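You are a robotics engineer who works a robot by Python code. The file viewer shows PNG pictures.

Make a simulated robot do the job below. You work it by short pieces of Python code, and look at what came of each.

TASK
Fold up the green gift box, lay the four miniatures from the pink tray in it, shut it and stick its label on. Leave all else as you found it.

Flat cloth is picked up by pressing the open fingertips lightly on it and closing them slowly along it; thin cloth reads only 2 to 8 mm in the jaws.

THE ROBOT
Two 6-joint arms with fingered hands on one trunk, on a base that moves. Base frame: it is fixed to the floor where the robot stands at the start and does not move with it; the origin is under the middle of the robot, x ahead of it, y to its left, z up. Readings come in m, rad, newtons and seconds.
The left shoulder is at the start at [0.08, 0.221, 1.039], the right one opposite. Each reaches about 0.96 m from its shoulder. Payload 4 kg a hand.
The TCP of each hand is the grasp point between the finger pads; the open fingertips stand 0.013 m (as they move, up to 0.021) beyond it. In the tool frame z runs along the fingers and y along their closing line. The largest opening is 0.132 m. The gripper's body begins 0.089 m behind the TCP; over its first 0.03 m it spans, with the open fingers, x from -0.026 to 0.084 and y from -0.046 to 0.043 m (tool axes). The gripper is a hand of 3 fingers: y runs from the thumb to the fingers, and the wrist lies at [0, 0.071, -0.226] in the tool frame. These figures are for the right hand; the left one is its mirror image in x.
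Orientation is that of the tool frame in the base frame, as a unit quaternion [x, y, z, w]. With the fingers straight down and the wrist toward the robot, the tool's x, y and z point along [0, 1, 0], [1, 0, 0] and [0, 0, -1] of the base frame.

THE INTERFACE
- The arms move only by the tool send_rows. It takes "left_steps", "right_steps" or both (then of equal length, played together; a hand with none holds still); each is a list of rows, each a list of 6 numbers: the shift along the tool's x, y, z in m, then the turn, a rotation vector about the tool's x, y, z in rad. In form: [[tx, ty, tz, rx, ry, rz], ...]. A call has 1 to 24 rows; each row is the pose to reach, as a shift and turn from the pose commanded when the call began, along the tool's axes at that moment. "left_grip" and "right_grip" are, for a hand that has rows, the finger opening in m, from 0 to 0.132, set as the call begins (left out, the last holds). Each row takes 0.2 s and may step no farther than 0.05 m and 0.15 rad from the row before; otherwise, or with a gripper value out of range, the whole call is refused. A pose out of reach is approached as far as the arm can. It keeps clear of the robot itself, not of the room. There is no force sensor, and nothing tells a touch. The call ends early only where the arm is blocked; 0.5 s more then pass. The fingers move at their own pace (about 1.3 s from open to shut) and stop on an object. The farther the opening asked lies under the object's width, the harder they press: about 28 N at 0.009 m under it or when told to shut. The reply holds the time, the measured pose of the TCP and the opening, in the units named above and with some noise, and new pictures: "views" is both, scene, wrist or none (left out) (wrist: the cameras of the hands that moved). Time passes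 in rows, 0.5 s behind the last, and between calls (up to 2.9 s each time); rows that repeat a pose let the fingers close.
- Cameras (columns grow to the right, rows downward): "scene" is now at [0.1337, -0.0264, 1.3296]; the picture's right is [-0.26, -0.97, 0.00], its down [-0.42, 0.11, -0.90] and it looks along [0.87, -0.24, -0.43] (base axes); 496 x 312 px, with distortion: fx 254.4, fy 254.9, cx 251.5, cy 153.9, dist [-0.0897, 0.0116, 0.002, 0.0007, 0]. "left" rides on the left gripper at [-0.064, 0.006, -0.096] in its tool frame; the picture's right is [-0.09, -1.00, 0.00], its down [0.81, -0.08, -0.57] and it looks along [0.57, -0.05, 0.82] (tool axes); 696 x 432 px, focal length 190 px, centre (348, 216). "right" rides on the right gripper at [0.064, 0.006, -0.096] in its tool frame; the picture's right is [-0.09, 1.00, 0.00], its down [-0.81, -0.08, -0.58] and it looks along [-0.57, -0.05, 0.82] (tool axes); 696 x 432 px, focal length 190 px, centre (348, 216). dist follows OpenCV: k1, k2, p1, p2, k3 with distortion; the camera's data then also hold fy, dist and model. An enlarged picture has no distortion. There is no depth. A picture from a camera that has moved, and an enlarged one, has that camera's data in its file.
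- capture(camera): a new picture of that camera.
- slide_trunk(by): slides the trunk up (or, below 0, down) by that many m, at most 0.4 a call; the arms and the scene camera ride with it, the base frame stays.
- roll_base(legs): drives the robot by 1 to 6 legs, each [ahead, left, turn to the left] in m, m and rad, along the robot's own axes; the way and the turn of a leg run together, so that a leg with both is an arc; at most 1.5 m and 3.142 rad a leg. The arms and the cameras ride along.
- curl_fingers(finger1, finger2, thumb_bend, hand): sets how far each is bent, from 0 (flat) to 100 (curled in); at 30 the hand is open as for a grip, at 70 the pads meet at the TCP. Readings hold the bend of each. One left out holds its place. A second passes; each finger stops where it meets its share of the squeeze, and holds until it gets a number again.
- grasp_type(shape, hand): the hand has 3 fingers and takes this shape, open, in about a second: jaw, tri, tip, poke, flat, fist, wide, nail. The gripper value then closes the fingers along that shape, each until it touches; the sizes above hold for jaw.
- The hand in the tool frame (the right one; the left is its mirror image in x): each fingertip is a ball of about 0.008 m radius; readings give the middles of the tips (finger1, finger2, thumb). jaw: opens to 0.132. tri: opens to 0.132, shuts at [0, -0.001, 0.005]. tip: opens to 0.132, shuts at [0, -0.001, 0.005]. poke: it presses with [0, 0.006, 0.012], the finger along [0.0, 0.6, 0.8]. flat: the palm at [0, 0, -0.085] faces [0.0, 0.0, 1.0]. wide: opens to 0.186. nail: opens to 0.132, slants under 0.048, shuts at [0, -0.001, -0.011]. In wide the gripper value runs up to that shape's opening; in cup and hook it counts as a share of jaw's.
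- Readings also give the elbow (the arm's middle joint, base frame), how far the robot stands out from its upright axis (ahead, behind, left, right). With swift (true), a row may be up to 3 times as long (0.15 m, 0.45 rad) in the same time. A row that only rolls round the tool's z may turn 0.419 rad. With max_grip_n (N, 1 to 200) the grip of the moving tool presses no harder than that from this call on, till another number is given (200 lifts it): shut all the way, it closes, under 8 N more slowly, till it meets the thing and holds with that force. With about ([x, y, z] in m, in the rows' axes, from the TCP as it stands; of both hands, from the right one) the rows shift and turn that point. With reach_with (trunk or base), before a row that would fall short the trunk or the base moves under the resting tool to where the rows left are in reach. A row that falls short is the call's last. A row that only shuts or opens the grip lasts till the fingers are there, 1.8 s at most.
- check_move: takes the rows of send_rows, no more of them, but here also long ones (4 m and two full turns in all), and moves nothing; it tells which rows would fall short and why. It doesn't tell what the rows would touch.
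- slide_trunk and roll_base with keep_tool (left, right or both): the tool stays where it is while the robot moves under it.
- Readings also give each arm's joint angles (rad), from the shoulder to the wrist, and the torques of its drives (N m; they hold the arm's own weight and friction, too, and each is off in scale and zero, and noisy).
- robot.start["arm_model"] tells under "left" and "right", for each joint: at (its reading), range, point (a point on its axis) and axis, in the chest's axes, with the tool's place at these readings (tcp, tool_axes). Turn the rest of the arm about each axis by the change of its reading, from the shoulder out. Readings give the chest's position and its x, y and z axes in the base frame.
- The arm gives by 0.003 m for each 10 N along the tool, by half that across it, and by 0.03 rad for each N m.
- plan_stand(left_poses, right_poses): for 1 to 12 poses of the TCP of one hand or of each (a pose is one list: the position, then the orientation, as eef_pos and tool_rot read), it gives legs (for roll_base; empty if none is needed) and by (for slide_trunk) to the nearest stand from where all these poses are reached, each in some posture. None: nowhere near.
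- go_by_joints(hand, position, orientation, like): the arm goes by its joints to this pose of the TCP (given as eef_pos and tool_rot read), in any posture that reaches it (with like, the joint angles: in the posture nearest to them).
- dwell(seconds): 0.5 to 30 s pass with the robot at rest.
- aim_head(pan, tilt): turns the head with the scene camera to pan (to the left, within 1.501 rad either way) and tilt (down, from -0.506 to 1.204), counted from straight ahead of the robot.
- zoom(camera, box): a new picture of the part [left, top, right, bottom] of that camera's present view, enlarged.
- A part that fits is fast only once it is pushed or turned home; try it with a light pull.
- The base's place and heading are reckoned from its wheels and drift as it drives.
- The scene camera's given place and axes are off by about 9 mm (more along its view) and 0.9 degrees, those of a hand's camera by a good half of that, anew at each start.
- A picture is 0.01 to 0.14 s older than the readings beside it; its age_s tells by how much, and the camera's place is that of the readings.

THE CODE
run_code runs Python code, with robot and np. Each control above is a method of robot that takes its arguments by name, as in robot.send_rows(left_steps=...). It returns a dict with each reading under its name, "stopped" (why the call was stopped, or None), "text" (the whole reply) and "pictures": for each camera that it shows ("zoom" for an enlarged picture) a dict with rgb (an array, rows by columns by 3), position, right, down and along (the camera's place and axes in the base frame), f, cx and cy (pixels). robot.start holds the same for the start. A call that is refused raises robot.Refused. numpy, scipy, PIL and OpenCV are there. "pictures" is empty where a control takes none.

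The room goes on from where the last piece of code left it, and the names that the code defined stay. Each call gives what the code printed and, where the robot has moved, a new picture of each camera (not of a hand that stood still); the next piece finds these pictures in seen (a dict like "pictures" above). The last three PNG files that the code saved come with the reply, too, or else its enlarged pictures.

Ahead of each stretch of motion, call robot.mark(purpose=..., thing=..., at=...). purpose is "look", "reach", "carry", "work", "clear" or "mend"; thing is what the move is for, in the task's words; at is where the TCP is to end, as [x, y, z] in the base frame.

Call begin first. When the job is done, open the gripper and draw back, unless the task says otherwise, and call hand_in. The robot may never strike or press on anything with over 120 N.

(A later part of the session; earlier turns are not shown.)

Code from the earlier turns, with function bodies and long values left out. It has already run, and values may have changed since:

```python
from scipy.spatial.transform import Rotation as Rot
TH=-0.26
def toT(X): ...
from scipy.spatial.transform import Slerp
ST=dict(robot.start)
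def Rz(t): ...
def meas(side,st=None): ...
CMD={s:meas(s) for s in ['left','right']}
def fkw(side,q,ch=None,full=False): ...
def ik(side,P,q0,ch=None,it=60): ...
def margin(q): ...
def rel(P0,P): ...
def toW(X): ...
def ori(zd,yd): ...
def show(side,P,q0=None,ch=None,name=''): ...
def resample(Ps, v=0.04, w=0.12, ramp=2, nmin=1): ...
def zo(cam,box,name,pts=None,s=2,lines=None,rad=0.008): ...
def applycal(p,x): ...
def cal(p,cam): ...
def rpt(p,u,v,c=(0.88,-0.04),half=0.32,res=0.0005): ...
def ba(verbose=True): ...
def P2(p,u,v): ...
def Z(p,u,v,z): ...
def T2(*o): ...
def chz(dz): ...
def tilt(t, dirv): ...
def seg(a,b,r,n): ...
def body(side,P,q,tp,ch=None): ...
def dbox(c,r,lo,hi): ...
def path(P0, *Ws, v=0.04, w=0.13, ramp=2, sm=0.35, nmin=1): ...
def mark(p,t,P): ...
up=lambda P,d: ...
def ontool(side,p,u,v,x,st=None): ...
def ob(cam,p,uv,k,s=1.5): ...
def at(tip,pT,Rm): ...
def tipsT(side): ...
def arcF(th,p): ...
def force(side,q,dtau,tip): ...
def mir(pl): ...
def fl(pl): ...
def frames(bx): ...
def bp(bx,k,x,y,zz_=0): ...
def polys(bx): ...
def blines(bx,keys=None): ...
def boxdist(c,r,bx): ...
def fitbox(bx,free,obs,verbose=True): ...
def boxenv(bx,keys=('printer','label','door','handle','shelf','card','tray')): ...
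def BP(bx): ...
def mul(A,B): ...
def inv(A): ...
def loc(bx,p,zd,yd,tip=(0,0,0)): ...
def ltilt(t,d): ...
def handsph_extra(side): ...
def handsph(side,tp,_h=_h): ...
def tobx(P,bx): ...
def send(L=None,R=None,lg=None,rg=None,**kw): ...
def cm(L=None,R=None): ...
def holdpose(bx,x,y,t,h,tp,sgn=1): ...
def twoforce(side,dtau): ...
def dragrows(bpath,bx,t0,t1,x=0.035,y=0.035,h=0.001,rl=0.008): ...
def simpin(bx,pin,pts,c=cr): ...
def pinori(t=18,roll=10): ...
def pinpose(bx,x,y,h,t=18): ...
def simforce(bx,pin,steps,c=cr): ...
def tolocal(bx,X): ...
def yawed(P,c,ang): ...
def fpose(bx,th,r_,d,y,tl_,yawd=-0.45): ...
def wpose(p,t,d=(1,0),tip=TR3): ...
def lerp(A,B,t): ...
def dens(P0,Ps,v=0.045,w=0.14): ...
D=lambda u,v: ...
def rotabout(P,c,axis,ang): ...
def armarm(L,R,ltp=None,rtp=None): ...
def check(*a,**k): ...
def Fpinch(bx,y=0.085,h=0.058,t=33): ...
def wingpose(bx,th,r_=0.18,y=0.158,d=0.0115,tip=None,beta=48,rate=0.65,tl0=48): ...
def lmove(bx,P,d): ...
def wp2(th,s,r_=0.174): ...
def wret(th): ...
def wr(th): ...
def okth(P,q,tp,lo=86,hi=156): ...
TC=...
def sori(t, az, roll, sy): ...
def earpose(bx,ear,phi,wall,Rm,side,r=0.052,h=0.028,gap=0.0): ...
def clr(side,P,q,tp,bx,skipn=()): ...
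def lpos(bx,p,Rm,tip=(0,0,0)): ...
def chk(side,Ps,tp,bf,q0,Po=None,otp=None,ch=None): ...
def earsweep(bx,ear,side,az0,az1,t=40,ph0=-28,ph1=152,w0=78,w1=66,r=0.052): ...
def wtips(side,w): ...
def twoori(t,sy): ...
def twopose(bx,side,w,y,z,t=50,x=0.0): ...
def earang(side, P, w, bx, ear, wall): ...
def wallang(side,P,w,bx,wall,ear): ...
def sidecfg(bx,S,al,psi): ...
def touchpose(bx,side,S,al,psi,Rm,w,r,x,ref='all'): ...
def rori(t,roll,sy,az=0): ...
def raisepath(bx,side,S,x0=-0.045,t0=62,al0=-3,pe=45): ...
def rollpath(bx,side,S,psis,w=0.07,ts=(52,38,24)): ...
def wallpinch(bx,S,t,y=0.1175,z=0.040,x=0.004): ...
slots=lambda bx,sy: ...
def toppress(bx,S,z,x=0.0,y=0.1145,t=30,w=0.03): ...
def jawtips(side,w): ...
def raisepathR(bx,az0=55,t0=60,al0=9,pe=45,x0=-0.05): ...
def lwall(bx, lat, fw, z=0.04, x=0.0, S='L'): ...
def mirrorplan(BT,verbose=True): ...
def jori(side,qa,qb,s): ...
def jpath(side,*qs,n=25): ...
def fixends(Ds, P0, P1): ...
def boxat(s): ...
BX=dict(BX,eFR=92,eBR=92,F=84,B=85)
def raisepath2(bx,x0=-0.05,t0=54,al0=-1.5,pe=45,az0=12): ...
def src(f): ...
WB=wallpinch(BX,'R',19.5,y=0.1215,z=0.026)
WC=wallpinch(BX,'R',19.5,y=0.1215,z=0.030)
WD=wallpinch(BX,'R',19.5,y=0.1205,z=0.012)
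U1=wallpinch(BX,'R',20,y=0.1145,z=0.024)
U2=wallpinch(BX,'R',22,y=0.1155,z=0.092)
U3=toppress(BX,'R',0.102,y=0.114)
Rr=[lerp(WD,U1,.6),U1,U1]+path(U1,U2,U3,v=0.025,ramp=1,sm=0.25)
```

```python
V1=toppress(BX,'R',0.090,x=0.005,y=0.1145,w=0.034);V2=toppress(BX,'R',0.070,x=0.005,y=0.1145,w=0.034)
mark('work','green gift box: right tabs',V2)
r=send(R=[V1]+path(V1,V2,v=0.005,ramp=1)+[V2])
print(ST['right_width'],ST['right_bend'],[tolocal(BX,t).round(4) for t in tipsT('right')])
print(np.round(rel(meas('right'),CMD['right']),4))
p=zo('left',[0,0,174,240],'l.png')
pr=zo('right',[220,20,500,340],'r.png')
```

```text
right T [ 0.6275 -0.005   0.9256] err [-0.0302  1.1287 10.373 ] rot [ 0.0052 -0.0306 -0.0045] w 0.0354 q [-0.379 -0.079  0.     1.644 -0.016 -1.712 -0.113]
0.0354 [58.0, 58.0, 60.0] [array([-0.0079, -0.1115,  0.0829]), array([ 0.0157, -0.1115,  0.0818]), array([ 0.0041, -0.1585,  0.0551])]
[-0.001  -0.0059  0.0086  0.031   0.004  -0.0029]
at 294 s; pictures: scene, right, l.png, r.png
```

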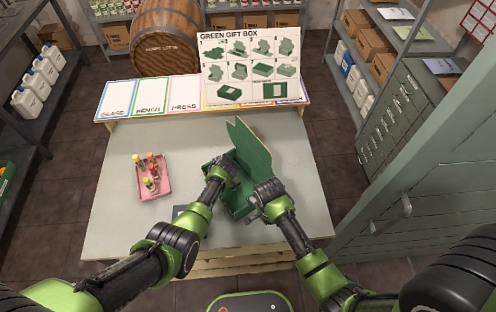

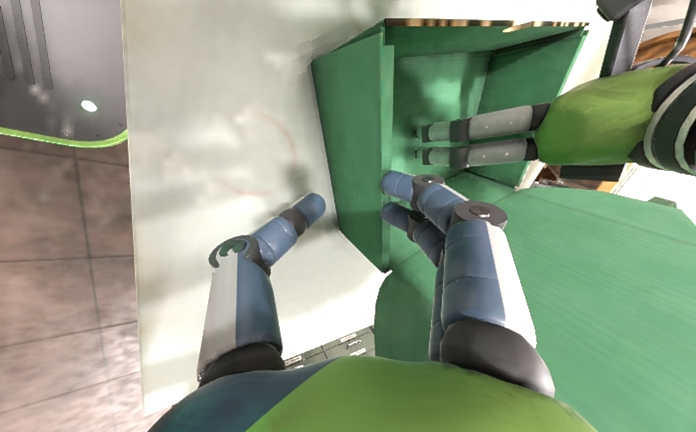

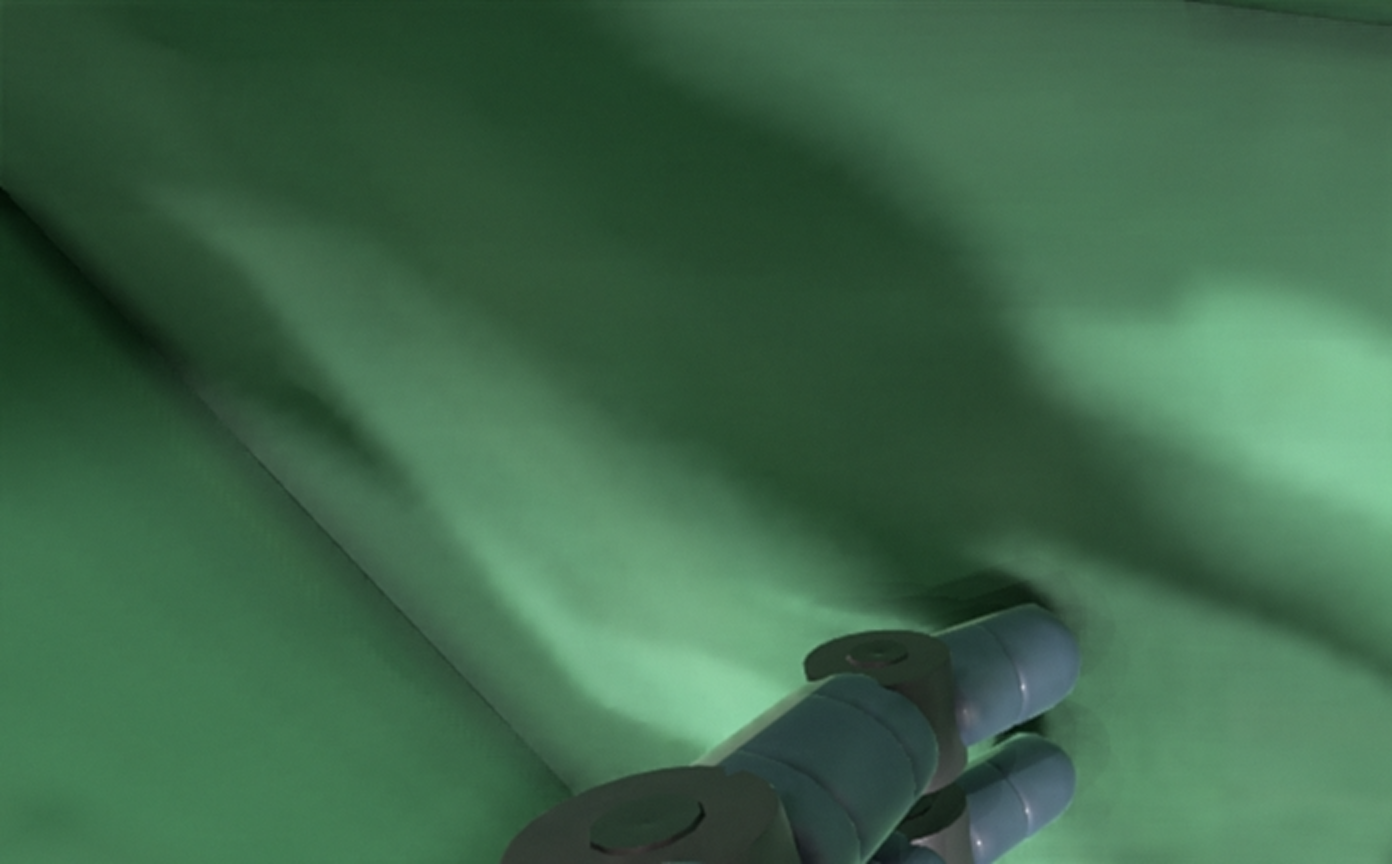

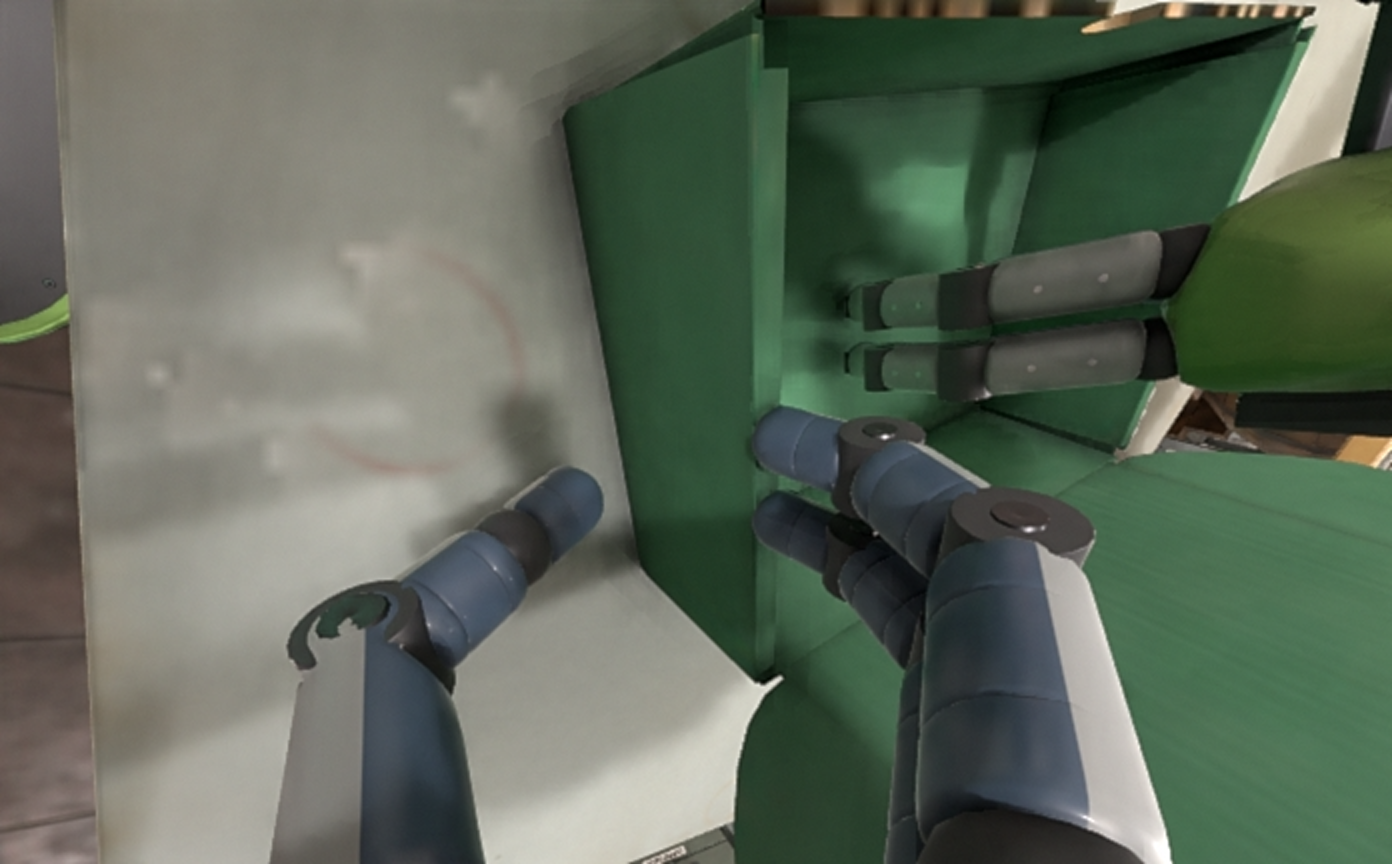

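```python
pb=zo('scene',[122,145,192,205],'b.png')
pc=zo('scene',[196,26,312,112],'c.png')
print(pb['position'],pb['f'])
```

```text
[ 0.2768 -0.02    1.8095] 1289.4
at 294 s; pictures: b.png, c.png
```

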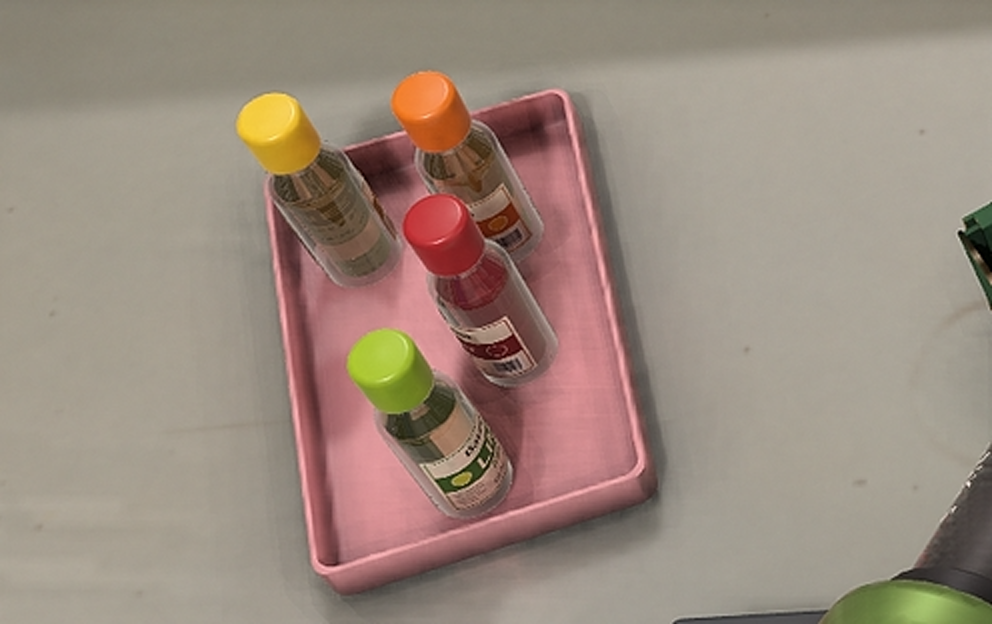

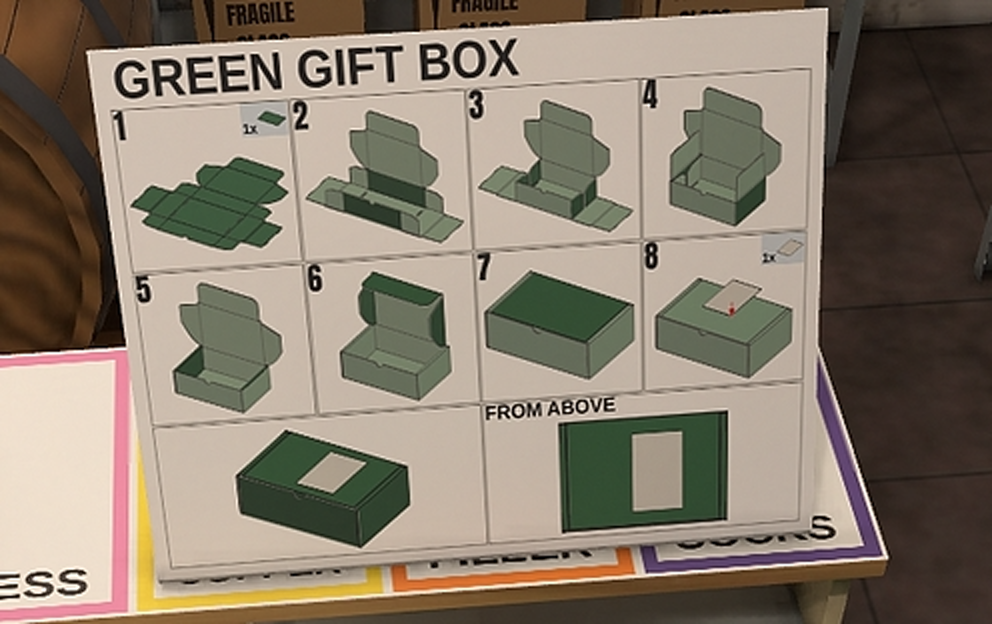

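```python
obs={'green':((382,357),(470,480)),'red':((437,220),(513,347)),'orange':((423,96),(502,225)),'yellow':((269,119),(358,247))}
BT={}
for k,(t,b) in obs.items():
    print(k,Z(pb,*t,0.962).round(4),Z(pb,*b,0.853).round(4))
BT={'green':(0.765,0.406),'red':(0.821,0.392),'orange':(0.877,0.403),'yellow':(0.872,0.461)}
BX.update(R=90,Rs=90,Ri=90,eFR=90,eBR=90,F=86,B=87)
d=Rz(BX['yaw'])@np.array([0.005,0.0025,0]);BX['a']+=d[0];BX['b']+=d[1]
def bgrasp(p,az,t=76,z=0.902,back=0.0):
    az=np.radians(az);t=np.radians(t);dv=np.array([np.cos(az),np.sin(az),0]);zd=dv*np.sin(t)+[0,0,-np.cos(t)];yd=np.array([-np.sin(az),np.cos(az),0])
    return at((0,0,0.002+back),(p[0],p[1],z),ori(zd,yd))
print('shoulder',toT(fkw('left',np.array(ST['left_joint angles']),None,True)[2][1]))
for k,az in (('green',0),('green',15),('red',0),('orange',0),('orange',20),('yellow',0),('yellow',20)):
    show('left',bgrasp(BT[k],az),name=k+str(az))
BN=dict(BX,a=0.725,b=0.03,yaw=0.0)
def bplace(bx,y,x=0.005,t=14,lean=0,z=0.0185):
    t=np.radians(t);zd=np.array([np.sin(t),0,-np.cos(t)]);yd=np.array([0,1.,0]);Rm=np.c_[np.cross(yd,zd),yd,zd]
    return lpos(bx,(x,y,z),Rot.from_rotvec([np.radians(lean),0,0]).as_matrix()@Rm,tip=(0,0,0.002))
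for y in (-0.066,0.07): show('left',bplace(BN,y),name='place')
for lat,fw in ((19,0),(15,10),(10,15)):
    show('right',lwall(BX,lat,fw,S='R',z=0.045),ST['right_joint angles'],name='pinch0');show('right',lwall(BN,lat,fw,S='R',z=0.045),ST['right_joint angles'],name='pinch1')
```

```text
green [0.7619 0.403  0.962 ] [0.7641 0.4053 0.853 ]
red [0.8199 0.39   0.962 ] [0.8242 0.3945 0.853 ]
orange [0.8785 0.4024 0.962 ] [0.885  0.4054 0.853 ]
yellow [0.8734 0.461  0.962 ] [0.8799 0.4655 0.853 ]
shoulder [0.2457 0.2797 1.5706]
green0 left q [ 0.59  0.26  0.    0.56  1.61 -1.25 -0.57] err 0.0000 marg 0.52 elbow [0.357 0.353 1.218] wrist [0.544 0.477 0.957]
green15 left q [ 0.45  0.1   0.    0.79  1.87 -0.94 -0.56] err 0.0000 marg 0.75 elbow [0.315 0.312 1.202] wrist [0.533 0.417 0.957]
red0 left q [ 0.48  0.34  0.    0.49  1.69 -1.15 -0.57] err 0.0105 marg 0.46 elbow [0.389 0.353 1.23 ] wrist [0.592 0.458 0.972]
orange0 left q [ 0.45  0.41  0.    0.46  1.71 -1.1  -0.53] err 0.0406 marg 0.43 elbow [0.414 0.359 1.243] wrist [0.63  0.461 0.996]
orange20 left q [ 0.28  0.38  0.    0.43  2.21 -0.77 -0.79] err 0.0249 marg 0.39 elbow [0.417 0.329 1.238] wrist [0.632 0.39  0.977]
yellow0 left q [ 0.56  0.46  0.    0.42  1.62 -1.18 -0.52] err 0.0531 marg 0.39 elbow [0.416 0.385 1.252] wrist [0.62  0.512 1.005]
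yellow20 left q [ 0.41  0.37  0.    0.5   2.02 -0.81 -0.65] err 0.0313 marg 0.47 elbow [0.404 0.348 1.235] wrist [0.623 0.443 0.988]
place left q [-0.52  0.4   0.    0.82  0.71 -0.8   1.61] err 0.0000 marg 0.79 elbow [0.406 0.189 1.242] wrist [0.675 0.035 1.093]
place left q [-0.25  0.22  0.    1.1   0.74 -1.03  1.44] err 0.0000 marg 0.97 elbow [0.363 0.25  1.214] wrist [0.675 0.171 1.093]
pinch0 right q [-0.39  0.13  0.    1.35 -0.04 -1.85 -0.11] err 0.0000 marg 0.15 elbow [ 0.328 -0.128  1.204] wrist [0.64  0.001 1.139]
pinch1 right q [-0.14  0.31  0.    1.11 -0.36 -1.48 -1.39] err 0.0000 marg 0.52 elbow [ 0.395 -0.141  1.225] wrist [ 0.725 -0.097  1.139]
pinch0 right q [-0.49  0.18  0.    1.28 -0.17 -1.9   0.02] err 0.0000 marg 0.11 elbow [ 0.338 -0.113  1.209] wrist [0.635 0.045 1.135]
pinch1 right q [-0.19  0.19  0.    1.26 -0.47 -1.4  -1.28] err 0.0000 marg 0.61 elbow [ 0.353 -0.142  1.21 ] wrist [ 0.683 -0.08   1.135]
pinch0 right q [-0.54  0.25  0.    1.17 -0.22 -1.96  0.08] err 0.0000 marg 0.05 elbow [ 0.357 -0.096  1.217] wrist [0.644 0.073 1.129]
pinch1 right q [-0.24  0.15  0.    1.3  -0.58 -1.38 -1.17] err 0.0000 marg 0.63 elbow [ 0.338 -0.139  1.206] wrist [ 0.663 -0.059  1.129]
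at 294 s; pictures: none, as the robot has not moved
```

```python
def panpose(bx,k,p,Rm,tip=(0,0,0.004)):
    Re,te=frames(bx)[k];Rw=Rz(TH)@Re@Rm;return (toW(Re@np.array(p,float)+te)-Rw@np.array(tip,float),Rw)
def wpinch(bx,side,r=0.100,d=0.047,t=40,lean=0,back=0.0):
    sy=1 if side=='left' else -1;t=np.radians(t);z=np.array([-np.cos(t),-sy*np.sin(t),0]);y=np.array([0,0,-1.]);Rm=np.c_[np.cross(y,z),y,z]@Rot.from_rotvec([np.radians(lean),0,0]).as_matrix()
    return panpose(bx,'wL' if sy>0 else 'wR',(0.157+r,sy*(0.112+d),-0.0015),Rm,tip=(0,0,0.004+back))
def lidcfg(bx,th,phi,tau=0): return dict(bx,wL=th,wR=th,lid=90-bx['B']+phi,tuck=tau)
for dz in (-0.08,-0.14,-0.2):
    ch=chz(dz);print('--- dz',dz)
    for k,az in (('green',0),('orange',10),('yellow',0)): show('left',bgrasp(BT[k],az),[0.5,0.2,0,0.9,1.6,-1.2,-0.5],ch,name=k+str(az))
    for y in (-0.066,0.07): show('left',bplace(BN,y),[-0.4,0.3,0,1,0.7,-1,1.5],ch,name='place')
    for side in ('left','right'):
        q=None
        for th,phi in ((0,0),(45,0),(94,0),(94,22),(92,44)):
            q=show(side,wpinch(lidcfg(BN,th,phi),side),q,ch,name='w%d,%d'%(th,phi))
```

```text
--- dz -0.08
green0 left q [ 0.59  0.04  0.    1.16  1.49 -1.25 -0.18] err 0.0000 marg 0.75 elbow [0.29  0.308 1.118] wrist [0.544 0.477 0.957]
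orange10 left q [ 0.37  0.27  0.    0.84  1.69 -0.9  -0.27] err 0.0000 marg 0.81 elbow [0.376 0.329 1.14 ] wrist [0.647 0.434 0.957]
yellow0 left q [ 0.56  0.51  0.    0.45  1.58 -1.22 -0.42] err 0.0000 marg 0.41 elbow [0.431 0.395 1.183] wrist [0.651 0.532 0.957]
place left q [-0.52  0.32  0.    1.2   0.58 -1.03  1.83] err 0.0000 marg 0.98 elbow [0.38  0.204 1.147] wrist [0.675 0.035 1.093]
place left q [-0.25  0.16  0.    1.41  0.66 -1.23  1.62] err 0.0000 marg 0.77 elbow [0.343 0.256 1.127] wrist [0.675 0.171 1.093]
w0,0 left q [-0.06  1.47  0.    0.03  2.85 -2.01 -3.  ] err 0.8739 marg 0.00 elbow [0.622 0.256 1.492] wrist [0.96  0.234 1.433]
w45,0 left q [ 0.02  1.35  0.    0.03  2.04 -2.01 -3.  ] err 0.8823 marg 0.00 elbow [0.62  0.287 1.449] wrist [0.95  0.294 1.352]
w94,0 left q [-0.27  0.22  0.    1.92  0.47 -1.31 -3.  ] err 0.4844 marg 0.00 elbow [0.362 0.248 1.134] wrist [0.658 0.164 1.287]
w94,22 left q [-0.35 -0.1   0.    2.13  0.43 -0.88 -3.  ] err 0.5543 marg 0.00 elbow [0.249 0.279 1.114] wrist [0.552 0.168 1.233]
w92,44 left q [-0.23 -0.29  0.    2.22  0.85 -0.6  -3.  ] err 0.7529 marg 0.00 elbow [0.179 0.296 1.12 ] wrist [0.503 0.219 1.206]
w0,0 right q [ 0.01  1.33  0.    0.33  2.86 -1.91 -2.99] err 0.8916 marg 0.00 elbow [ 0.618 -0.166  1.439] wrist [ 0.962 -0.17   1.434]
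w45,0 right q [ 0.11  1.19  0.    0.33  2.31 -1.95 -2.94] err 0.9155 marg 0.05 elbow [ 0.605 -0.201  1.389] wrist [ 0.944 -0.238  1.339]
w94,0 right q [-0.14  0.23  0.    1.93  0.57 -1.39 -3.  ] err 0.5134 marg 0.00 elbow [ 0.368 -0.145  1.135] wrist [ 0.669 -0.105  1.296]
w94,22 right q [-0.15 -0.07  0.    2.17  0.62 -1.03 -3.  ] err 0.6034 marg 0.00 elbow [ 0.257 -0.16   1.114] wrist [ 0.568 -0.115  1.253]
w92,44 right q [ 0.06 -0.24  0.    2.23  1.1  -0.85 -3.  ] err 0.8075 marg 0.00 elbow [ 0.194 -0.158  1.117] wrist [ 0.521 -0.179  1.222]
--- dz -0.14
green0 left q [ 0.59 -0.03  0.    1.42  1.43 -1.27  0.03] err 0.0000 marg 0.73 elbow [0.269 0.294 1.055] wrist [0.544 0.477 0.957]
orange10 left q [ 0.37  0.18  0.    1.17  1.51 -0.89  0.03] err 0.0000 marg 1.12 elbow [0.344 0.317 1.069] wrist [0.647 0.434 0.957]
yellow0 left q [ 0.56  0.33  0.    0.95  1.47 -1.23 -0.08] err 0.0000 marg 0.77 elbow [0.382 0.364 1.089] wrist [0.651 0.532 0.957]
place left q [-0.52  0.3   0.    1.4   0.53 -1.18  1.93] err 0.0000 marg 0.82 elbow [0.377 0.206 1.085] wrist [0.675 0.035 1.093]
place left q [-0.25  0.16  0.    1.59  0.63 -1.37  1.73] err 0.0000 marg 0.63 elbow [0.342 0.256 1.067] wrist [0.675 0.171 1.093]
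w0,0 left q [ 0.12  0.8   0.    0.95  0.75 -2.01  0.05] err 0.1840 marg 0.00 elbow [0.541 0.315 1.199] wrist [0.881 0.355 1.226]
w45,0 left q [ 0.11  0.32  0.    1.7   1.06 -2.01  0.92] err 0.0038 marg 0.00 elbow [0.401 0.296 1.088] wrist [0.723 0.331 1.206]
w94,0 left q [-0.21  0.06  0.    2.06  0.52 -1.32  1.68] err 0.0000 marg 0.51 elbow [0.306 0.267 1.059] wrist [0.61  0.2   1.206]
w94,22 left q [-0.28 -0.25  0.    2.08  0.6  -0.74  1.3 ] err 0.0000 marg 0.49 elbow [0.195 0.295 1.058] wrist [0.521 0.2   1.111]
w92,44 left q [-0.31 -0.36  0.    1.82  1.67 -0.37 -0.04] err 0.0000 marg 0.75 elbow [0.156 0.309 1.066] wrist [0.476 0.207 0.991]
w0,0 right q [ 0.21  0.84  0.    0.89  0.65 -2.01 -0.08] err 0.2003 marg 0.00 elbow [ 0.544 -0.225  1.211] wrist [ 0.88  -0.296  1.231]
w45,0 right q [ 0.22  0.35  0.    1.66  1.08 -2.01  0.85] err 0.0375 marg 0.00 elbow [ 0.406 -0.199  1.092] wrist [ 0.723 -0.272  1.206]
w94,0 right q [-0.06  0.04  0.    2.08  0.62 -1.39  1.57] err 0.0000 marg 0.49 elbow [ 0.3   -0.158  1.058] wrist [ 0.61  -0.141  1.206]
w94,22 right q [-0.08 -0.27  0.    2.1   0.8  -0.87  1.09] err 0.0000 marg 0.47 elbow [ 0.182 -0.167  1.059] wrist [ 0.522 -0.141  1.111]
w92,44 right q [-0.07 -0.38  0.    1.84  1.62 -0.61 -0.02] err 0.0000 marg 0.73 elbow [ 0.141 -0.168  1.068] wrist [ 0.476 -0.147  0.991]
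--- dz -0.2
green0 left q [ 0.59 -0.06  0.    1.63  1.37 -1.3   0.21] err 0.0000 marg 0.70 elbow [0.259 0.287 0.994] wrist [0.544 0.477 0.957]
orange10 left q [ 0.37  0.13  0.    1.4   1.36 -0.91  0.27] err 0.0000 marg 1.09 elbow [0.329 0.311 1.005] wrist [0.647 0.434 0.957]
yellow0 left q [ 0.56  0.27  0.    1.22  1.4  -1.26  0.14] err 0.0000 marg 0.74 elbow [0.364 0.353 1.02 ] wrist [0.651 0.532 0.957]
place left q [-0.52  0.32  0.    1.55  0.5  -1.33  2.02] err 0.0000 marg 0.68 elbow [0.382 0.203 1.028] wrist [0.675 0.035 1.093]
place left q [-0.25  0.19  0.    1.73  0.62 -1.51  1.83] err 0.0000 marg 0.50 elbow [0.351 0.254 1.01 ] wrist [0.675 0.171 1.093]
w0,0 left q [ 0.14  0.84  0.    1.08  0.92 -2.01  0.25] err 0.2331 marg 0.00 elbow [0.548 0.323 1.15 ] wrist [0.878 0.37  1.234]
w45,0 left q [ 0.11  0.39  0.    1.79  1.13 -2.01  1.08] err 0.0310 marg 0.00 elbow [0.424 0.299 1.039] wrist [0.723 0.331 1.206]
w94,0 left q [-0.21  0.14  0.    2.15  0.5  -1.48  1.77] err 0.0000 marg 0.41 elbow [0.337 0.261 1.005] wrist [0.61  0.2   1.206]
w94,22 left q [-0.28 -0.21  0.    2.22  0.51 -0.9   1.43] err 0.0000 marg 0.34 elbow [0.21  0.291 0.996] wrist [0.521 0.2   1.111]
w92,44 left q [-0.3  -0.38  0.    2.01  1.24 -0.39  0.41] err 0.0000 marg 0.56 elbow [0.149 0.311 1.008] wrist [0.476 0.207 0.991]
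w0,0 right q [ 0.23  0.88  0.    1.04  0.83 -2.01  0.12] err 0.2585 marg 0.00 elbow [ 0.549 -0.235  1.161] wrist [ 0.874 -0.314  1.243]
w45,0 right q [ 0.23  0.42  0.    1.75  1.17 -2.01  1.01] err 0.0638 marg 0.00 elbow [ 0.428 -0.204  1.044] wrist [ 0.722 -0.274  1.207]
w94,0 right q [-0.06  0.13  0.    2.17  0.61 -1.54  1.67] err 0.0000 marg 0.39 elbow [ 0.332 -0.157  1.004] wrist [ 0.61  -0.141  1.206]
w94,22 right q [-0.08 -0.23  0.    2.25  0.71 -1.    1.25] err 0.0000 marg 0.32 elbow [ 0.198 -0.165  0.996] wrist [ 0.522 -0.141  1.111]
w92,44 right q [-0.07 -0.41  0.    2.03  1.38 -0.63  0.27] err 0.0000 marg 0.54 elbow [ 0.133 -0.169  1.01 ] wrist [ 0.476 -0.147  0.991]
at 294 s; pictures: none, as the robot has not moved
```

```python
def wori(side,az,t):
    # hand points ahead, turned inward by az, t from straight down; fingers outside
    sy=1 if side=='left' else -1;a=np.radians(az);t=np.radians(t)
    z=np.array([np.cos(a)*np.sin(t),-sy*np.sin(a)*np.sin(t),-np.cos(t)]);y=np.array([np.sin(a),sy*np.cos(a),0]);return np.c_[np.cross(y,z),y,z]
def wpose(bx,side,az,t,r=0.103,d=0.048,rel_=True):
    sy=1 if side=='left' else -1;p=tolocal(bx,bp(bx,'wL' if sy>0 else 'wR',0.157+r,sy*(0.112+d),-0.0015))
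    ph=np.radians(bx['lid']+bx['B']-90)
    return lpos(bx,p,Rot.from_rotvec([0,-ph,0]).as_matrix()@wori(side,az,t),tip=(0,0,0.004))
def tq(side,P,q0,ch):
    q,e=ik(side,P,q0,ch);return q,'%s q6 %.2f m%.2f%s'%('',q[5],margin(q),' ERR%.3f'%e if e>1e-3 else '')
for a0,b0 in ((0.70,0.035),(0.73,0.035)):
  BN=dict(BX,a=a0,b=b0,yaw=0.0)
  for dz in (-0.04,-0.08,-0.12):
    ch=chz(dz);print('--- a',a0,'dz',dz)
    for side in ('left','right'):
        o=[]
        for th,phi,az,t in ((0,0,50,75),(0,0,50,60),(0,0,58,75),(94,0,10,55),(92,48,15,30)):
            q,s=tq(side,wpose(lidcfg(BN,th,phi),side,az,t),[0,0.1,0,1.6,1.2,-1.3,0.5],ch);o.append(s)
        print(side,o,q.round(2))
    o=[]
    for t,x,z in ((50,-0.07,0.225),(40,-0.07,0.225),(45,-0.04,0.15),(65,-0.06,0.11),(50,-0.06,0.1)):
        zd,yd=ltilt(t,(1,0));q,s=tq('right',loc(BN,(x,0.02,z),zd,yd),[0.3,0,0,1.8,0,-1.3,0],ch);o.append(s)
    print('tuck',o,q.round(2))
for dz in (-0.08,-0.1): show('left',bgrasp(BT['yellow'],10),[0.5,0.2,0,0.9,1.6,-1.2,-0.5],chz(dz))
```

```text
--- a 0.7 dz -0.04
left [' q6 -1.83 m0.18', ' q6 -1.86 m0.14', ' q6 -1.95 m0.06', ' q6 -1.03 m0.69', ' q6 -0.66 m0.80'] [-0.16 -0.35  0.    1.62  1.47 -0.66 -0.12]
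right [' q6 -1.92 m0.09', ' q6 -1.94 m0.06', ' q6 -2.01 m0.00 ERR0.006', ' q6 -1.16 m0.69', ' q6 -0.87 m0.80'] [ 0.06 -0.36  0.    1.62  1.43 -0.87 -0.15]
tuck [' q6 -1.91 m0.09', ' q6 -2.01 m0.00 ERR0.036', ' q6 -1.78 m0.23', ' q6 -1.28 m0.73', ' q6 -1.54 m0.46'] [-0.69 -0.1   0.    1.78 -0.11 -1.54  0.68]
--- a 0.7 dz -0.08
left [' q6 -1.86 m0.15', ' q6 -1.91 m0.10', ' q6 -1.99 m0.02', ' q6 -1.11 m0.58', ' q6 -0.68 m0.76'] [-0.16 -0.39  0.    1.77  1.33 -0.68  0.06]
right [' q6 -1.95 m0.06', ' q6 -1.99 m0.02', ' q6 -2.01 m0.00 ERR0.023', ' q6 -1.22 m0.58', ' q6 -0.89 m0.76'] [ 0.06 -0.39  0.    1.77  1.34 -0.89 -0.01]
tuck [' q6 -2.01 m0.00 ERR0.011', ' q6 -2.01 m0.00 ERR0.087', ' q6 -1.89 m0.11', ' q6 -1.39 m0.61', ' q6 -1.66 m0.35'] [-0.69 -0.1   0.    1.89 -0.11 -1.66  0.67]
--- a 0.7 dz -0.12
left [' q6 -1.88 m0.12', ' q6 -1.95 m0.06', ' q6 -2.01 m0.00 ERR0.003', ' q6 -1.18 m0.48', ' q6 -0.71 m0.66'] [-0.16 -0.42  0.    1.9   1.21 -0.71  0.23]
right [' q6 -1.97 m0.03', ' q6 -2.01 m0.00 ERR0.008', ' q6 -2.01 m0.00 ERR0.035', ' q6 -1.29 m0.48', ' q6 -0.92 m0.66'] [ 0.06 -0.42  0.    1.91  1.26 -0.92  0.13]
tuck [' q6 -2.01 m0.00 ERR0.062', ' q6 -2.01 m0.00 ERR0.146', ' q6 -2.01 m0.00 ERR0.002', ' q6 -1.50 m0.50', ' q6 -1.78 m0.23'] [-0.69 -0.08  0.    1.99 -0.11 -1.78  0.65]
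--- a 0.73 dz -0.04
left [' q6 -1.80 m0.20', ' q6 -1.83 m0.17', ' q6 -1.92 m0.09', ' q6 -1.04 m0.77', ' q6 -0.68 m0.87'] [-0.14 -0.28  0.    1.56  1.45 -0.68 -0.09]
right [' q6 -1.88 m0.13', ' q6 -1.91 m0.10', ' q6 -1.97 m0.03', ' q6 -1.15 m0.77', ' q6 -0.87 m0.87'] [ 0.05 -0.28  0.    1.56  1.42 -0.87 -0.13]
tuck [' q6 -1.90 m0.10', ' q6 -2.01 m0.00 ERR0.031', ' q6 -1.77 m0.24', ' q6 -1.27 m0.74', ' q6 -1.54 m0.47'] [-0.63 -0.04  0.    1.71 -0.1  -1.54  0.63]
--- a 0.73 dz -0.08
left [' q6 -1.84 m0.17', ' q6 -1.88 m0.13', ' q6 -1.96 m0.05', ' q6 -1.11 m0.66', ' q6 -0.70 m0.84'] [-0.14 -0.32  0.    1.71  1.31 -0.7   0.08]
right [' q6 -1.92 m0.09', ' q6 -1.96 m0.05', ' q6 -2.01 m0.00 ERR0.009', ' q6 -1.22 m0.66', ' q6 -0.89 m0.83'] [ 0.05 -0.32  0.    1.71  1.32 -0.89  0.02]
tuck [' q6 -2.01 m0.00 ERR0.006', ' q6 -2.01 m0.00 ERR0.080', ' q6 -1.88 m0.13', ' q6 -1.38 m0.63', ' q6 -1.65 m0.36'] [-0.63 -0.03  0.    1.82 -0.1  -1.65  0.62]
--- a 0.73 dz -0.12
left [' q6 -1.86 m0.15', ' q6 -1.92 m0.09', ' q6 -1.99 m0.02', ' q6 -1.19 m0.56', ' q6 -0.74 m0.72'] [-0.14 -0.34  0.    1.85  1.19 -0.74  0.25]
right [' q6 -1.94 m0.06', ' q6 -2.00 m0.01', ' q6 -2.01 m0.00 ERR0.023', ' q6 -1.29 m0.56', ' q6 -0.92 m0.71'] [ 0.05 -0.34  0.    1.85  1.24 -0.92  0.16]
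tuck [' q6 -2.01 m0.00 ERR0.054', ' q6 -2.01 m0.00 ERR0.135', ' q6 -2.00 m0.01', ' q6 -1.49 m0.52', ' q6 -1.77 m0.24'] [-0.63 -0.02  0.    1.92 -0.1  -1.77  0.6 ]
 left q [ 0.5   0.35  0.    0.72  1.66 -1.01 -0.31] err 0.0000 marg 0.68 elbow [0.393 0.358 1.153] wrist [0.642 0.492 0.957]
 left q [ 0.5   0.3   0.    0.87  1.6  -1.   -0.2 ] err 0.0000 marg 0.83 elbow [0.377 0.35  1.125] wrist [0.642 0.492 0.957]
at 294 s; pictures: none, as the robot has not moved
```

```python
BN=dict(BX,a=0.772,b=0.052,yaw=0.0)
BT={'green':(0.7635,0.4045),'red':(0.8215,0.3915),'orange':(0.879,0.4035),'yellow':(0.8735,0.4615)}
L0=CMD['left'];Lm=meas('left');L1=up(Lm,0.115)
PG=bgrasp(BT['green'],8,back=0.065);L3=up(PG,0.075)
ql=np.array(ST['left_joint angles']);q1,_=ik('left',L1,ql);q3,e=ik('left',L3,[0.5,0.1,0,0.9,1.6,-1.1,-0.4]);print(q1.round(2),q3.round(2),e)
qm=(q1+q3)/2;Pm=fkw('left',qm);print(toT(Pm[0]))
qm,_=ik('left',(toW([0.715,0.29,1.035]),Pm[1]),qm)
D=[lerp(L0,L1,t) for t in np.linspace(0,1,10)[:-1]]+fixends(jpath('left',q1,qm,q3),L1,L3)
Lr=resample(D,v=0.04,w=0.14);print(len(Lr))
R1=toppress(BX,'R',0.100,x=0.0,y=0.117,w=0.034);R2=lwall(BX,22,0,S='R',z=0.092);R3=lwall(BX,19,0,S='R',z=0.046)
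Rr=path(CMD['right'],R1,R2,R3,v=0.02,sm=0.3,ramp=1);print(len(Rr))
chk('left',Lr,jawtips('left',0.065),BX,ql,Po=R3)
chk('right',Rr[2:],jawtips('right',0.034),BX,ST['right_joint angles'])
# turn
def bxl(A,B,s,s2=None):
    s2=s if s2 is None else s2;return dict(A,a=A['a']+(B['a']-A['a'])*s2,b=A['b']+(B['b']-A['b'])*s2,yaw=A['yaw']+(B['yaw']-A['yaw'])*s)
BN2=dict(BN,yaw=np.radians(2.0))
bs=[bxl(BX,BN2,s,min(1,s*1.4)) for s in np.linspace(0,1,30)]
print([min(boxenv(b).values()) for b in bs[::3]])
Rt=resample([lwall(b,19,0,S='R',z=0.047) for b in bs],v=0.02,w=0.085);print(len(Rt))
q=chk('right',Rt,TC['right'],dict(BX,z=0),ST['right_joint angles'],Po=L3)
for P in Lr[::3]: print(toT(P[0]).round(3))
```

```text
[-0.39  0.31  0.    1.3  -0.45 -1.08 -2.07] [ 0.61 -0.2   0.    1.43  1.51 -1.14 -0.12] 3.4249441436883086e-08
[0.7708 0.1756 0.9836]
34
6
n 34 err 0.0000 marg 0.58 q [ 0.61 -0.2   0.    1.43  1.51 -1.14 -0.12] {'base': (-0.005, 0, 7), 'F': (0.003, 0, 29), 'eFL': (0.011, 0, 19), 'L': (0.012, 1, 19), 'Ls': (0.006, 1, 19), 'Li': (0.006, 1, 19), 'table': (-0.0, 0, 7), 'ARM': (-0.01, 2, 34)}
n 4 err 0.0000 marg 0.08 q [-0.39  0.13  0.    1.35 -0.04 -1.86 -0.11] {'eFR': (0.014, 2, 7), 'eBR': (0.014, 2, 15), 'R': (0.012, 1, 23), 'Rs': (0.009, 1, 7), 'Ri': (0.009, 1, 15), 'ARM': (0.017, 3, 32)}
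[0.063, 0.067, 0.068, 0.069, 0.067, 0.065, 0.059, 0.051, 0.039, 0.026]
16
n 16 err 0.0000 marg 0.15 q [-0.17  0.51  0.    0.81 -0.37 -1.38 -1.36] {'ARM': (0.253, 0, 45)}
[0.78  0.083 0.864]
[0.783 0.082 0.971]
[0.769 0.146 0.976]
[0.75  0.204 0.979]
[0.732 0.247 0.992]
[0.719 0.277 1.014]
[0.715 0.291 1.037]
[0.716 0.303 1.056]
[0.717 0.326 1.062]
[0.714 0.355 1.052]
[0.707 0.381 1.023]
[0.699 0.395 0.993]
at 294 s; pictures: none, as the robot has not moved
```

```python
def combine(P0,pts,Rs,s0=0.0,s1=1.0,n=80,sm=0.35):
    # positions along a rounded polyline, orientations from a list, turned between the shares s0..s1 of the way
    Pp=path((P0[0],np.eye(3)),*[(p,np.eye(3)) for p in pts],v=0.004,ramp=0,sm=sm);X=np.array([P0[0]]+[P[0] for P in Pp])
    sl=Slerp(np.linspace(0,1,len(Rs)),Rot.from_matrix(Rs));s=np.linspace(0,1,len(X));u=np.clip((s-s0)/(s1-s0),0,1);u=0.6*u+0.4*(3*u*u-2*u**3)
    return [(x,sl(v).as_matrix()) for x,v in zip(X,u)]
Rs=[P[1] for P in fixends(jpath('left',q1,q3),(L1[0],L0[1]),L3)]
D=combine(L0,[up(Lm,0.135)[0],toW([0.715,0.27,1.02]),L3[0]],Rs,0.17,1.0)
Lr=resample(D,v=0.045,w=0.147,ramp=1);print(len(Lr))
Rr=[V2,lerp(V2,R1,.5),R1]+path(R1,R2,R3,v=0.015,sm=0.3,ramp=1)
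chk('left',Lr,jawtips('left',0.065),BX,ql,Po=R1);chk('left',Lr[5:],jawtips('left',0.065),BX,q1,Po=R2)
for P in Lr[::3]: print(toT(P[0]).round(3))
if len(Lr)<=24:
    mark('reach','green miniature',L3)
    r=send(L=Lr,R=Rr,lg=0.064)
    print([tolocal(BX,t).round(4) for t in tipsT('right')])
    pr=zo('right',[220,20,500,340],'r.png',lines=blines(BX,['R','Rs']))
```

```text
30
n 30 err 0.0000 marg 0.74 q [ 0.61 -0.2   0.    1.43  1.51 -1.14 -0.12] {'base': (0.004, 0, 7), 'F': (0.012, 0, 29), 'eFL': (0.011, 0, 19), 'L': (0.013, 0, 19), 'Ls': (0.015, 0, 19), 'Li': (0.006, 0, 19), 'table': (0.009, 0, 7), 'ARM': (0.052, 0, 34)}
n 25 err 0.0000 marg 0.74 q [ 0.61 -0.2   0.    1.43  1.51 -1.14 -0.12] {'ARM': (0.064, 0, 6)}
[0.78  0.083 0.873]
[0.782 0.084 0.966]
[0.773 0.112 1.   ]
[0.76  0.147 1.009]
[0.747 0.181 1.012]
[0.736 0.213 1.015]
[0.725 0.246 1.016]
[0.716 0.281 1.015]
[0.709 0.319 1.009]
[0.703 0.365 1.   ]
at 294 s; pictures: none, as the robot has not moved
```

```python
def combine(P0,pts,Rs,s0=0.0,s1=1.0,sm=0.35):
    Pp=path((P0[0],np.eye(3)),*[(p,np.eye(3)) for p in pts],v=0.004,ramp=0,sm=sm);X=np.array([P0[0]]+[P[0] for P in Pp])
    sl=Slerp(np.linspace(0,1,len(Rs)),Rot.from_matrix(Rs));s=np.linspace(0,1,len(X));u=np.clip((s-s0)/(s1-s0),0,1)
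    return [(x,sl(v).as_matrix()) for x,v in zip(X,u)]
print(np.linalg.norm(rel(L0,L3)[3:]))
D=combine(L0,[up(Lm,0.135)[0],toW([0.715,0.27,1.02]),L3[0]],[L0[1],L3[1]],0.17,1.0)
Lr=resample(D,v=0.045,w=0.147,ramp=1);print(len(Lr))
chk('left',Lr,jawtips('left',0.065),BX,ql,Po=R1);chk('left',Lr[5:],jawtips('left',0.065),BX,q1,Po=R2)
if len(Lr)<=24 and cm(L=Lr):
    mark('reach','green miniature',L3)
    r=send(L=Lr,R=Rr,lg=0.064)
    print([tolocal(BX,t).round(4) for t in tipsT('right')])
    pr=zo('right',[220,20,500,340],'r.png',lines=blines(BX,['R','Rs']))
```

```text
2.310126299405302
19
n 19 err 0.8341 marg 0.00 q [ 0.6   0.04  0.    1.91  1.24 -1.28 -3.  ] {'base': (0.004, 0, 7), 'F': (0.011, 0, 29), 'eFL': (0.011, 0, 19), 'L': (0.013, 0, 19), 'Ls': (0.015, 0, 18), 'Li': (0.006, 0, 19), 'table': (0.008, 0, 7), 'ARM': (0.01, 6, 34)}
n 14 err 0.8341 marg 0.00 q [ 0.6   0.04  0.    1.91  1.24 -1.28 -3.  ] {'ARM': (-0.038, 0, 34)}
CM: left hand would fall short: row 12, 13, 14, 15, 16, 17, 18, 19 (row 12: joint 6 at its end (1 is at the shoulder); short by 0.024 m and 0.14 rad; another posture of the arm reaches the last pose; with reach_with the robot looks for a place from which the rows are in reach)
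at 294 s; pictures: scene
```

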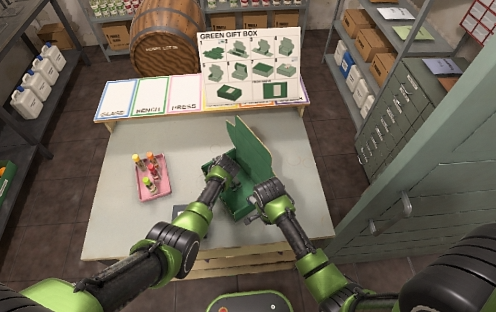

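```python
D=combine(L0,[up(Lm,0.135)[0],toW([0.715,0.27,1.02]),L3[0]],Rs,0.17,1.0)
k=int(len(D)*0.56)
LA=resample(D[:k+1],v=0.045,w=0.147,ramp=1);LB=resample(D[k:],v=0.045,w=0.147,ramp=1);print(len(LA),len(LB),toT(LA[-1][0]))
q=chk('left',LA,jawtips('left',0.065),BX,ql,Po=R1);chk('left',LA[5:],jawtips('left',0.065),BX,q1,Po=R2);chk('left',LB,jawtips('left',0.065),BX,q,Po=R3)
if cm(L=LA,R=Rr):
    mark('reach','green miniature',LA[-1])
    r=send(L=LA,R=Rr,lg=0.064)
    print([tolocal(BX,t).round(4) for t in tipsT('right')])
    pr=zo('right',[220,20,500,340],'r.png',lines=blines(BX,['R','Rs']))
    ps=zo('scene',[190,110,290,230],'s.png',lines=blines(BX))
```

```text
16 16 [0.7409 0.199  1.0136]
n 16 err 0.0000 marg 0.74 q [ 0.18 -0.01  0.    1.56  0.47 -1.26 -1.21] {'base': (0.003, 0, 7), 'F': (0.011, 0, 29), 'eFL': (0.011, 0, 19), 'L': (0.013, 0, 19), 'Ls': (0.015, 0, 18), 'Li': (0.006, 0, 19), 'table': (0.008, 0, 7), 'ARM': (0.051, 0, 34)}
n 11 err 0.0000 marg 0.74 q [ 0.18 -0.01  0.    1.56  0.47 -1.26 -1.21] {'ARM': (0.057, 0, 34)}
n 16 err 0.0000 marg 0.74 q [ 0.61 -0.2   0.    1.43  1.51 -1.14 -0.12] {'ARM': (0.155, 0, 29)}
CM: every row is in reach
left T [0.7384 0.2003 1.0153] err [-2.4679  1.2701  1.6923] rot [ 0.0021 -0.0061  0.0053] w 0.0635 q [ 0.182 -0.037  0.     1.611  0.463 -1.271 -1.203]
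right T [0.6445 0.0034 0.9033] err [-1.3646 -0.395   0.1211] rot [ 0.0046 -0.0026 -0.0017] w 0.0333 q [-0.401  0.11   0.     1.396 -0.033 -1.864 -0.098]
[array([-0.0114, -0.0967,  0.0513]), array([ 0.0122, -0.0965,  0.0531]), array([-0.0002, -0.1453,  0.0377])]
at 298 s; pictures: scene, right, left, r.png, s.png
```

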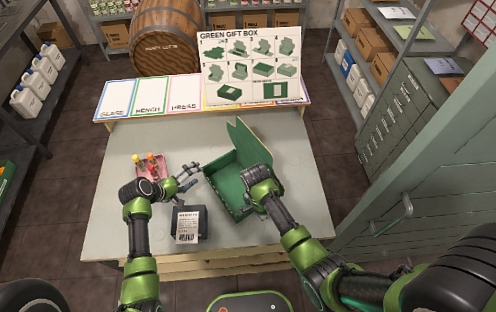

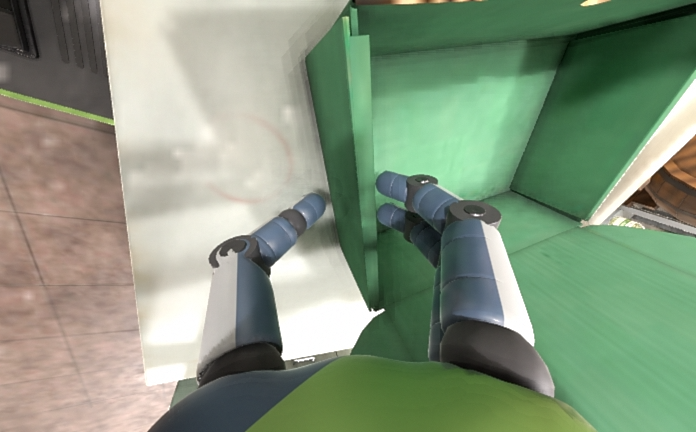

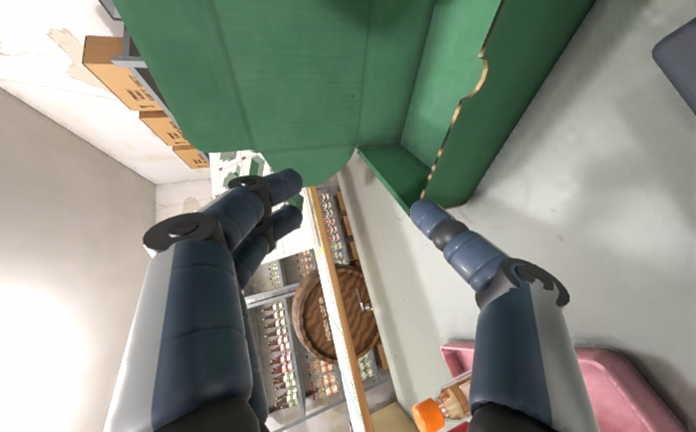

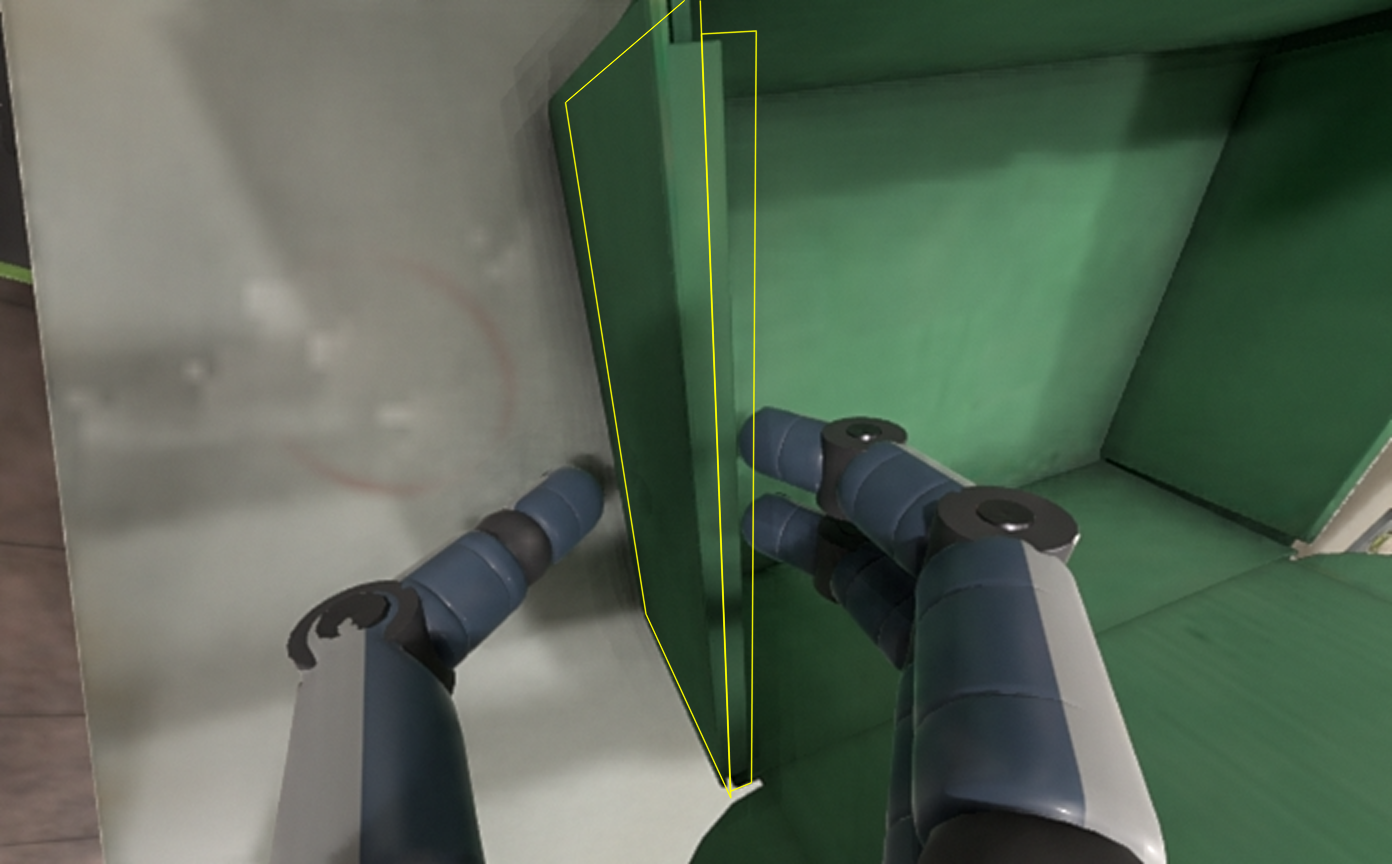

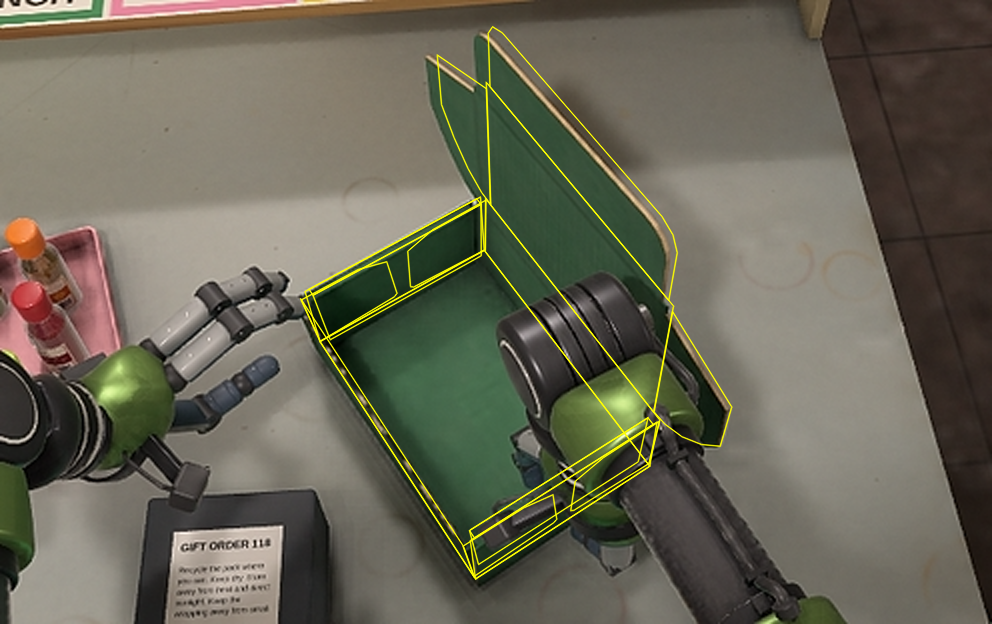

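```python
Rt2=[R3]*8+Rt
if cm(L=LB,R=Rt2):
    mark('carry','green gift box',Rt[-1])
    r=send(L=LB,R=Rt2,rg=0.0)
    print(ST['right_bend'])
    ps=zo('scene',[170,100,300,230],'s.png',lines=blines(BN))
    pl=zo('left',[200,60,500,330],'l.png',pts=[toW([*BT[k],z]) for k in BT for z in (0.962,0.853)],rad=0.003)
```

```text
CM: every row is in reach
left T [0.6954 0.3963 0.9954] err [-3.7295  0.8391  2.1912] rot [-0.0012  0.0015  0.005 ] w 0.0635 q [ 0.628 -0.232  0.     1.48   1.506 -1.155 -0.117]
right T [ 0.7759 -0.0684  0.9044] err [-0.3272 -0.2098  0.2211] rot [-0.002  -0.0006 -0.0007] w 0.0074 q [-0.166  0.471  0.     0.881 -0.367 -1.412 -1.372]
[69.0, 68.0, 68.0]
at 303 s; pictures: scene, right, left, s.png, l.png
```

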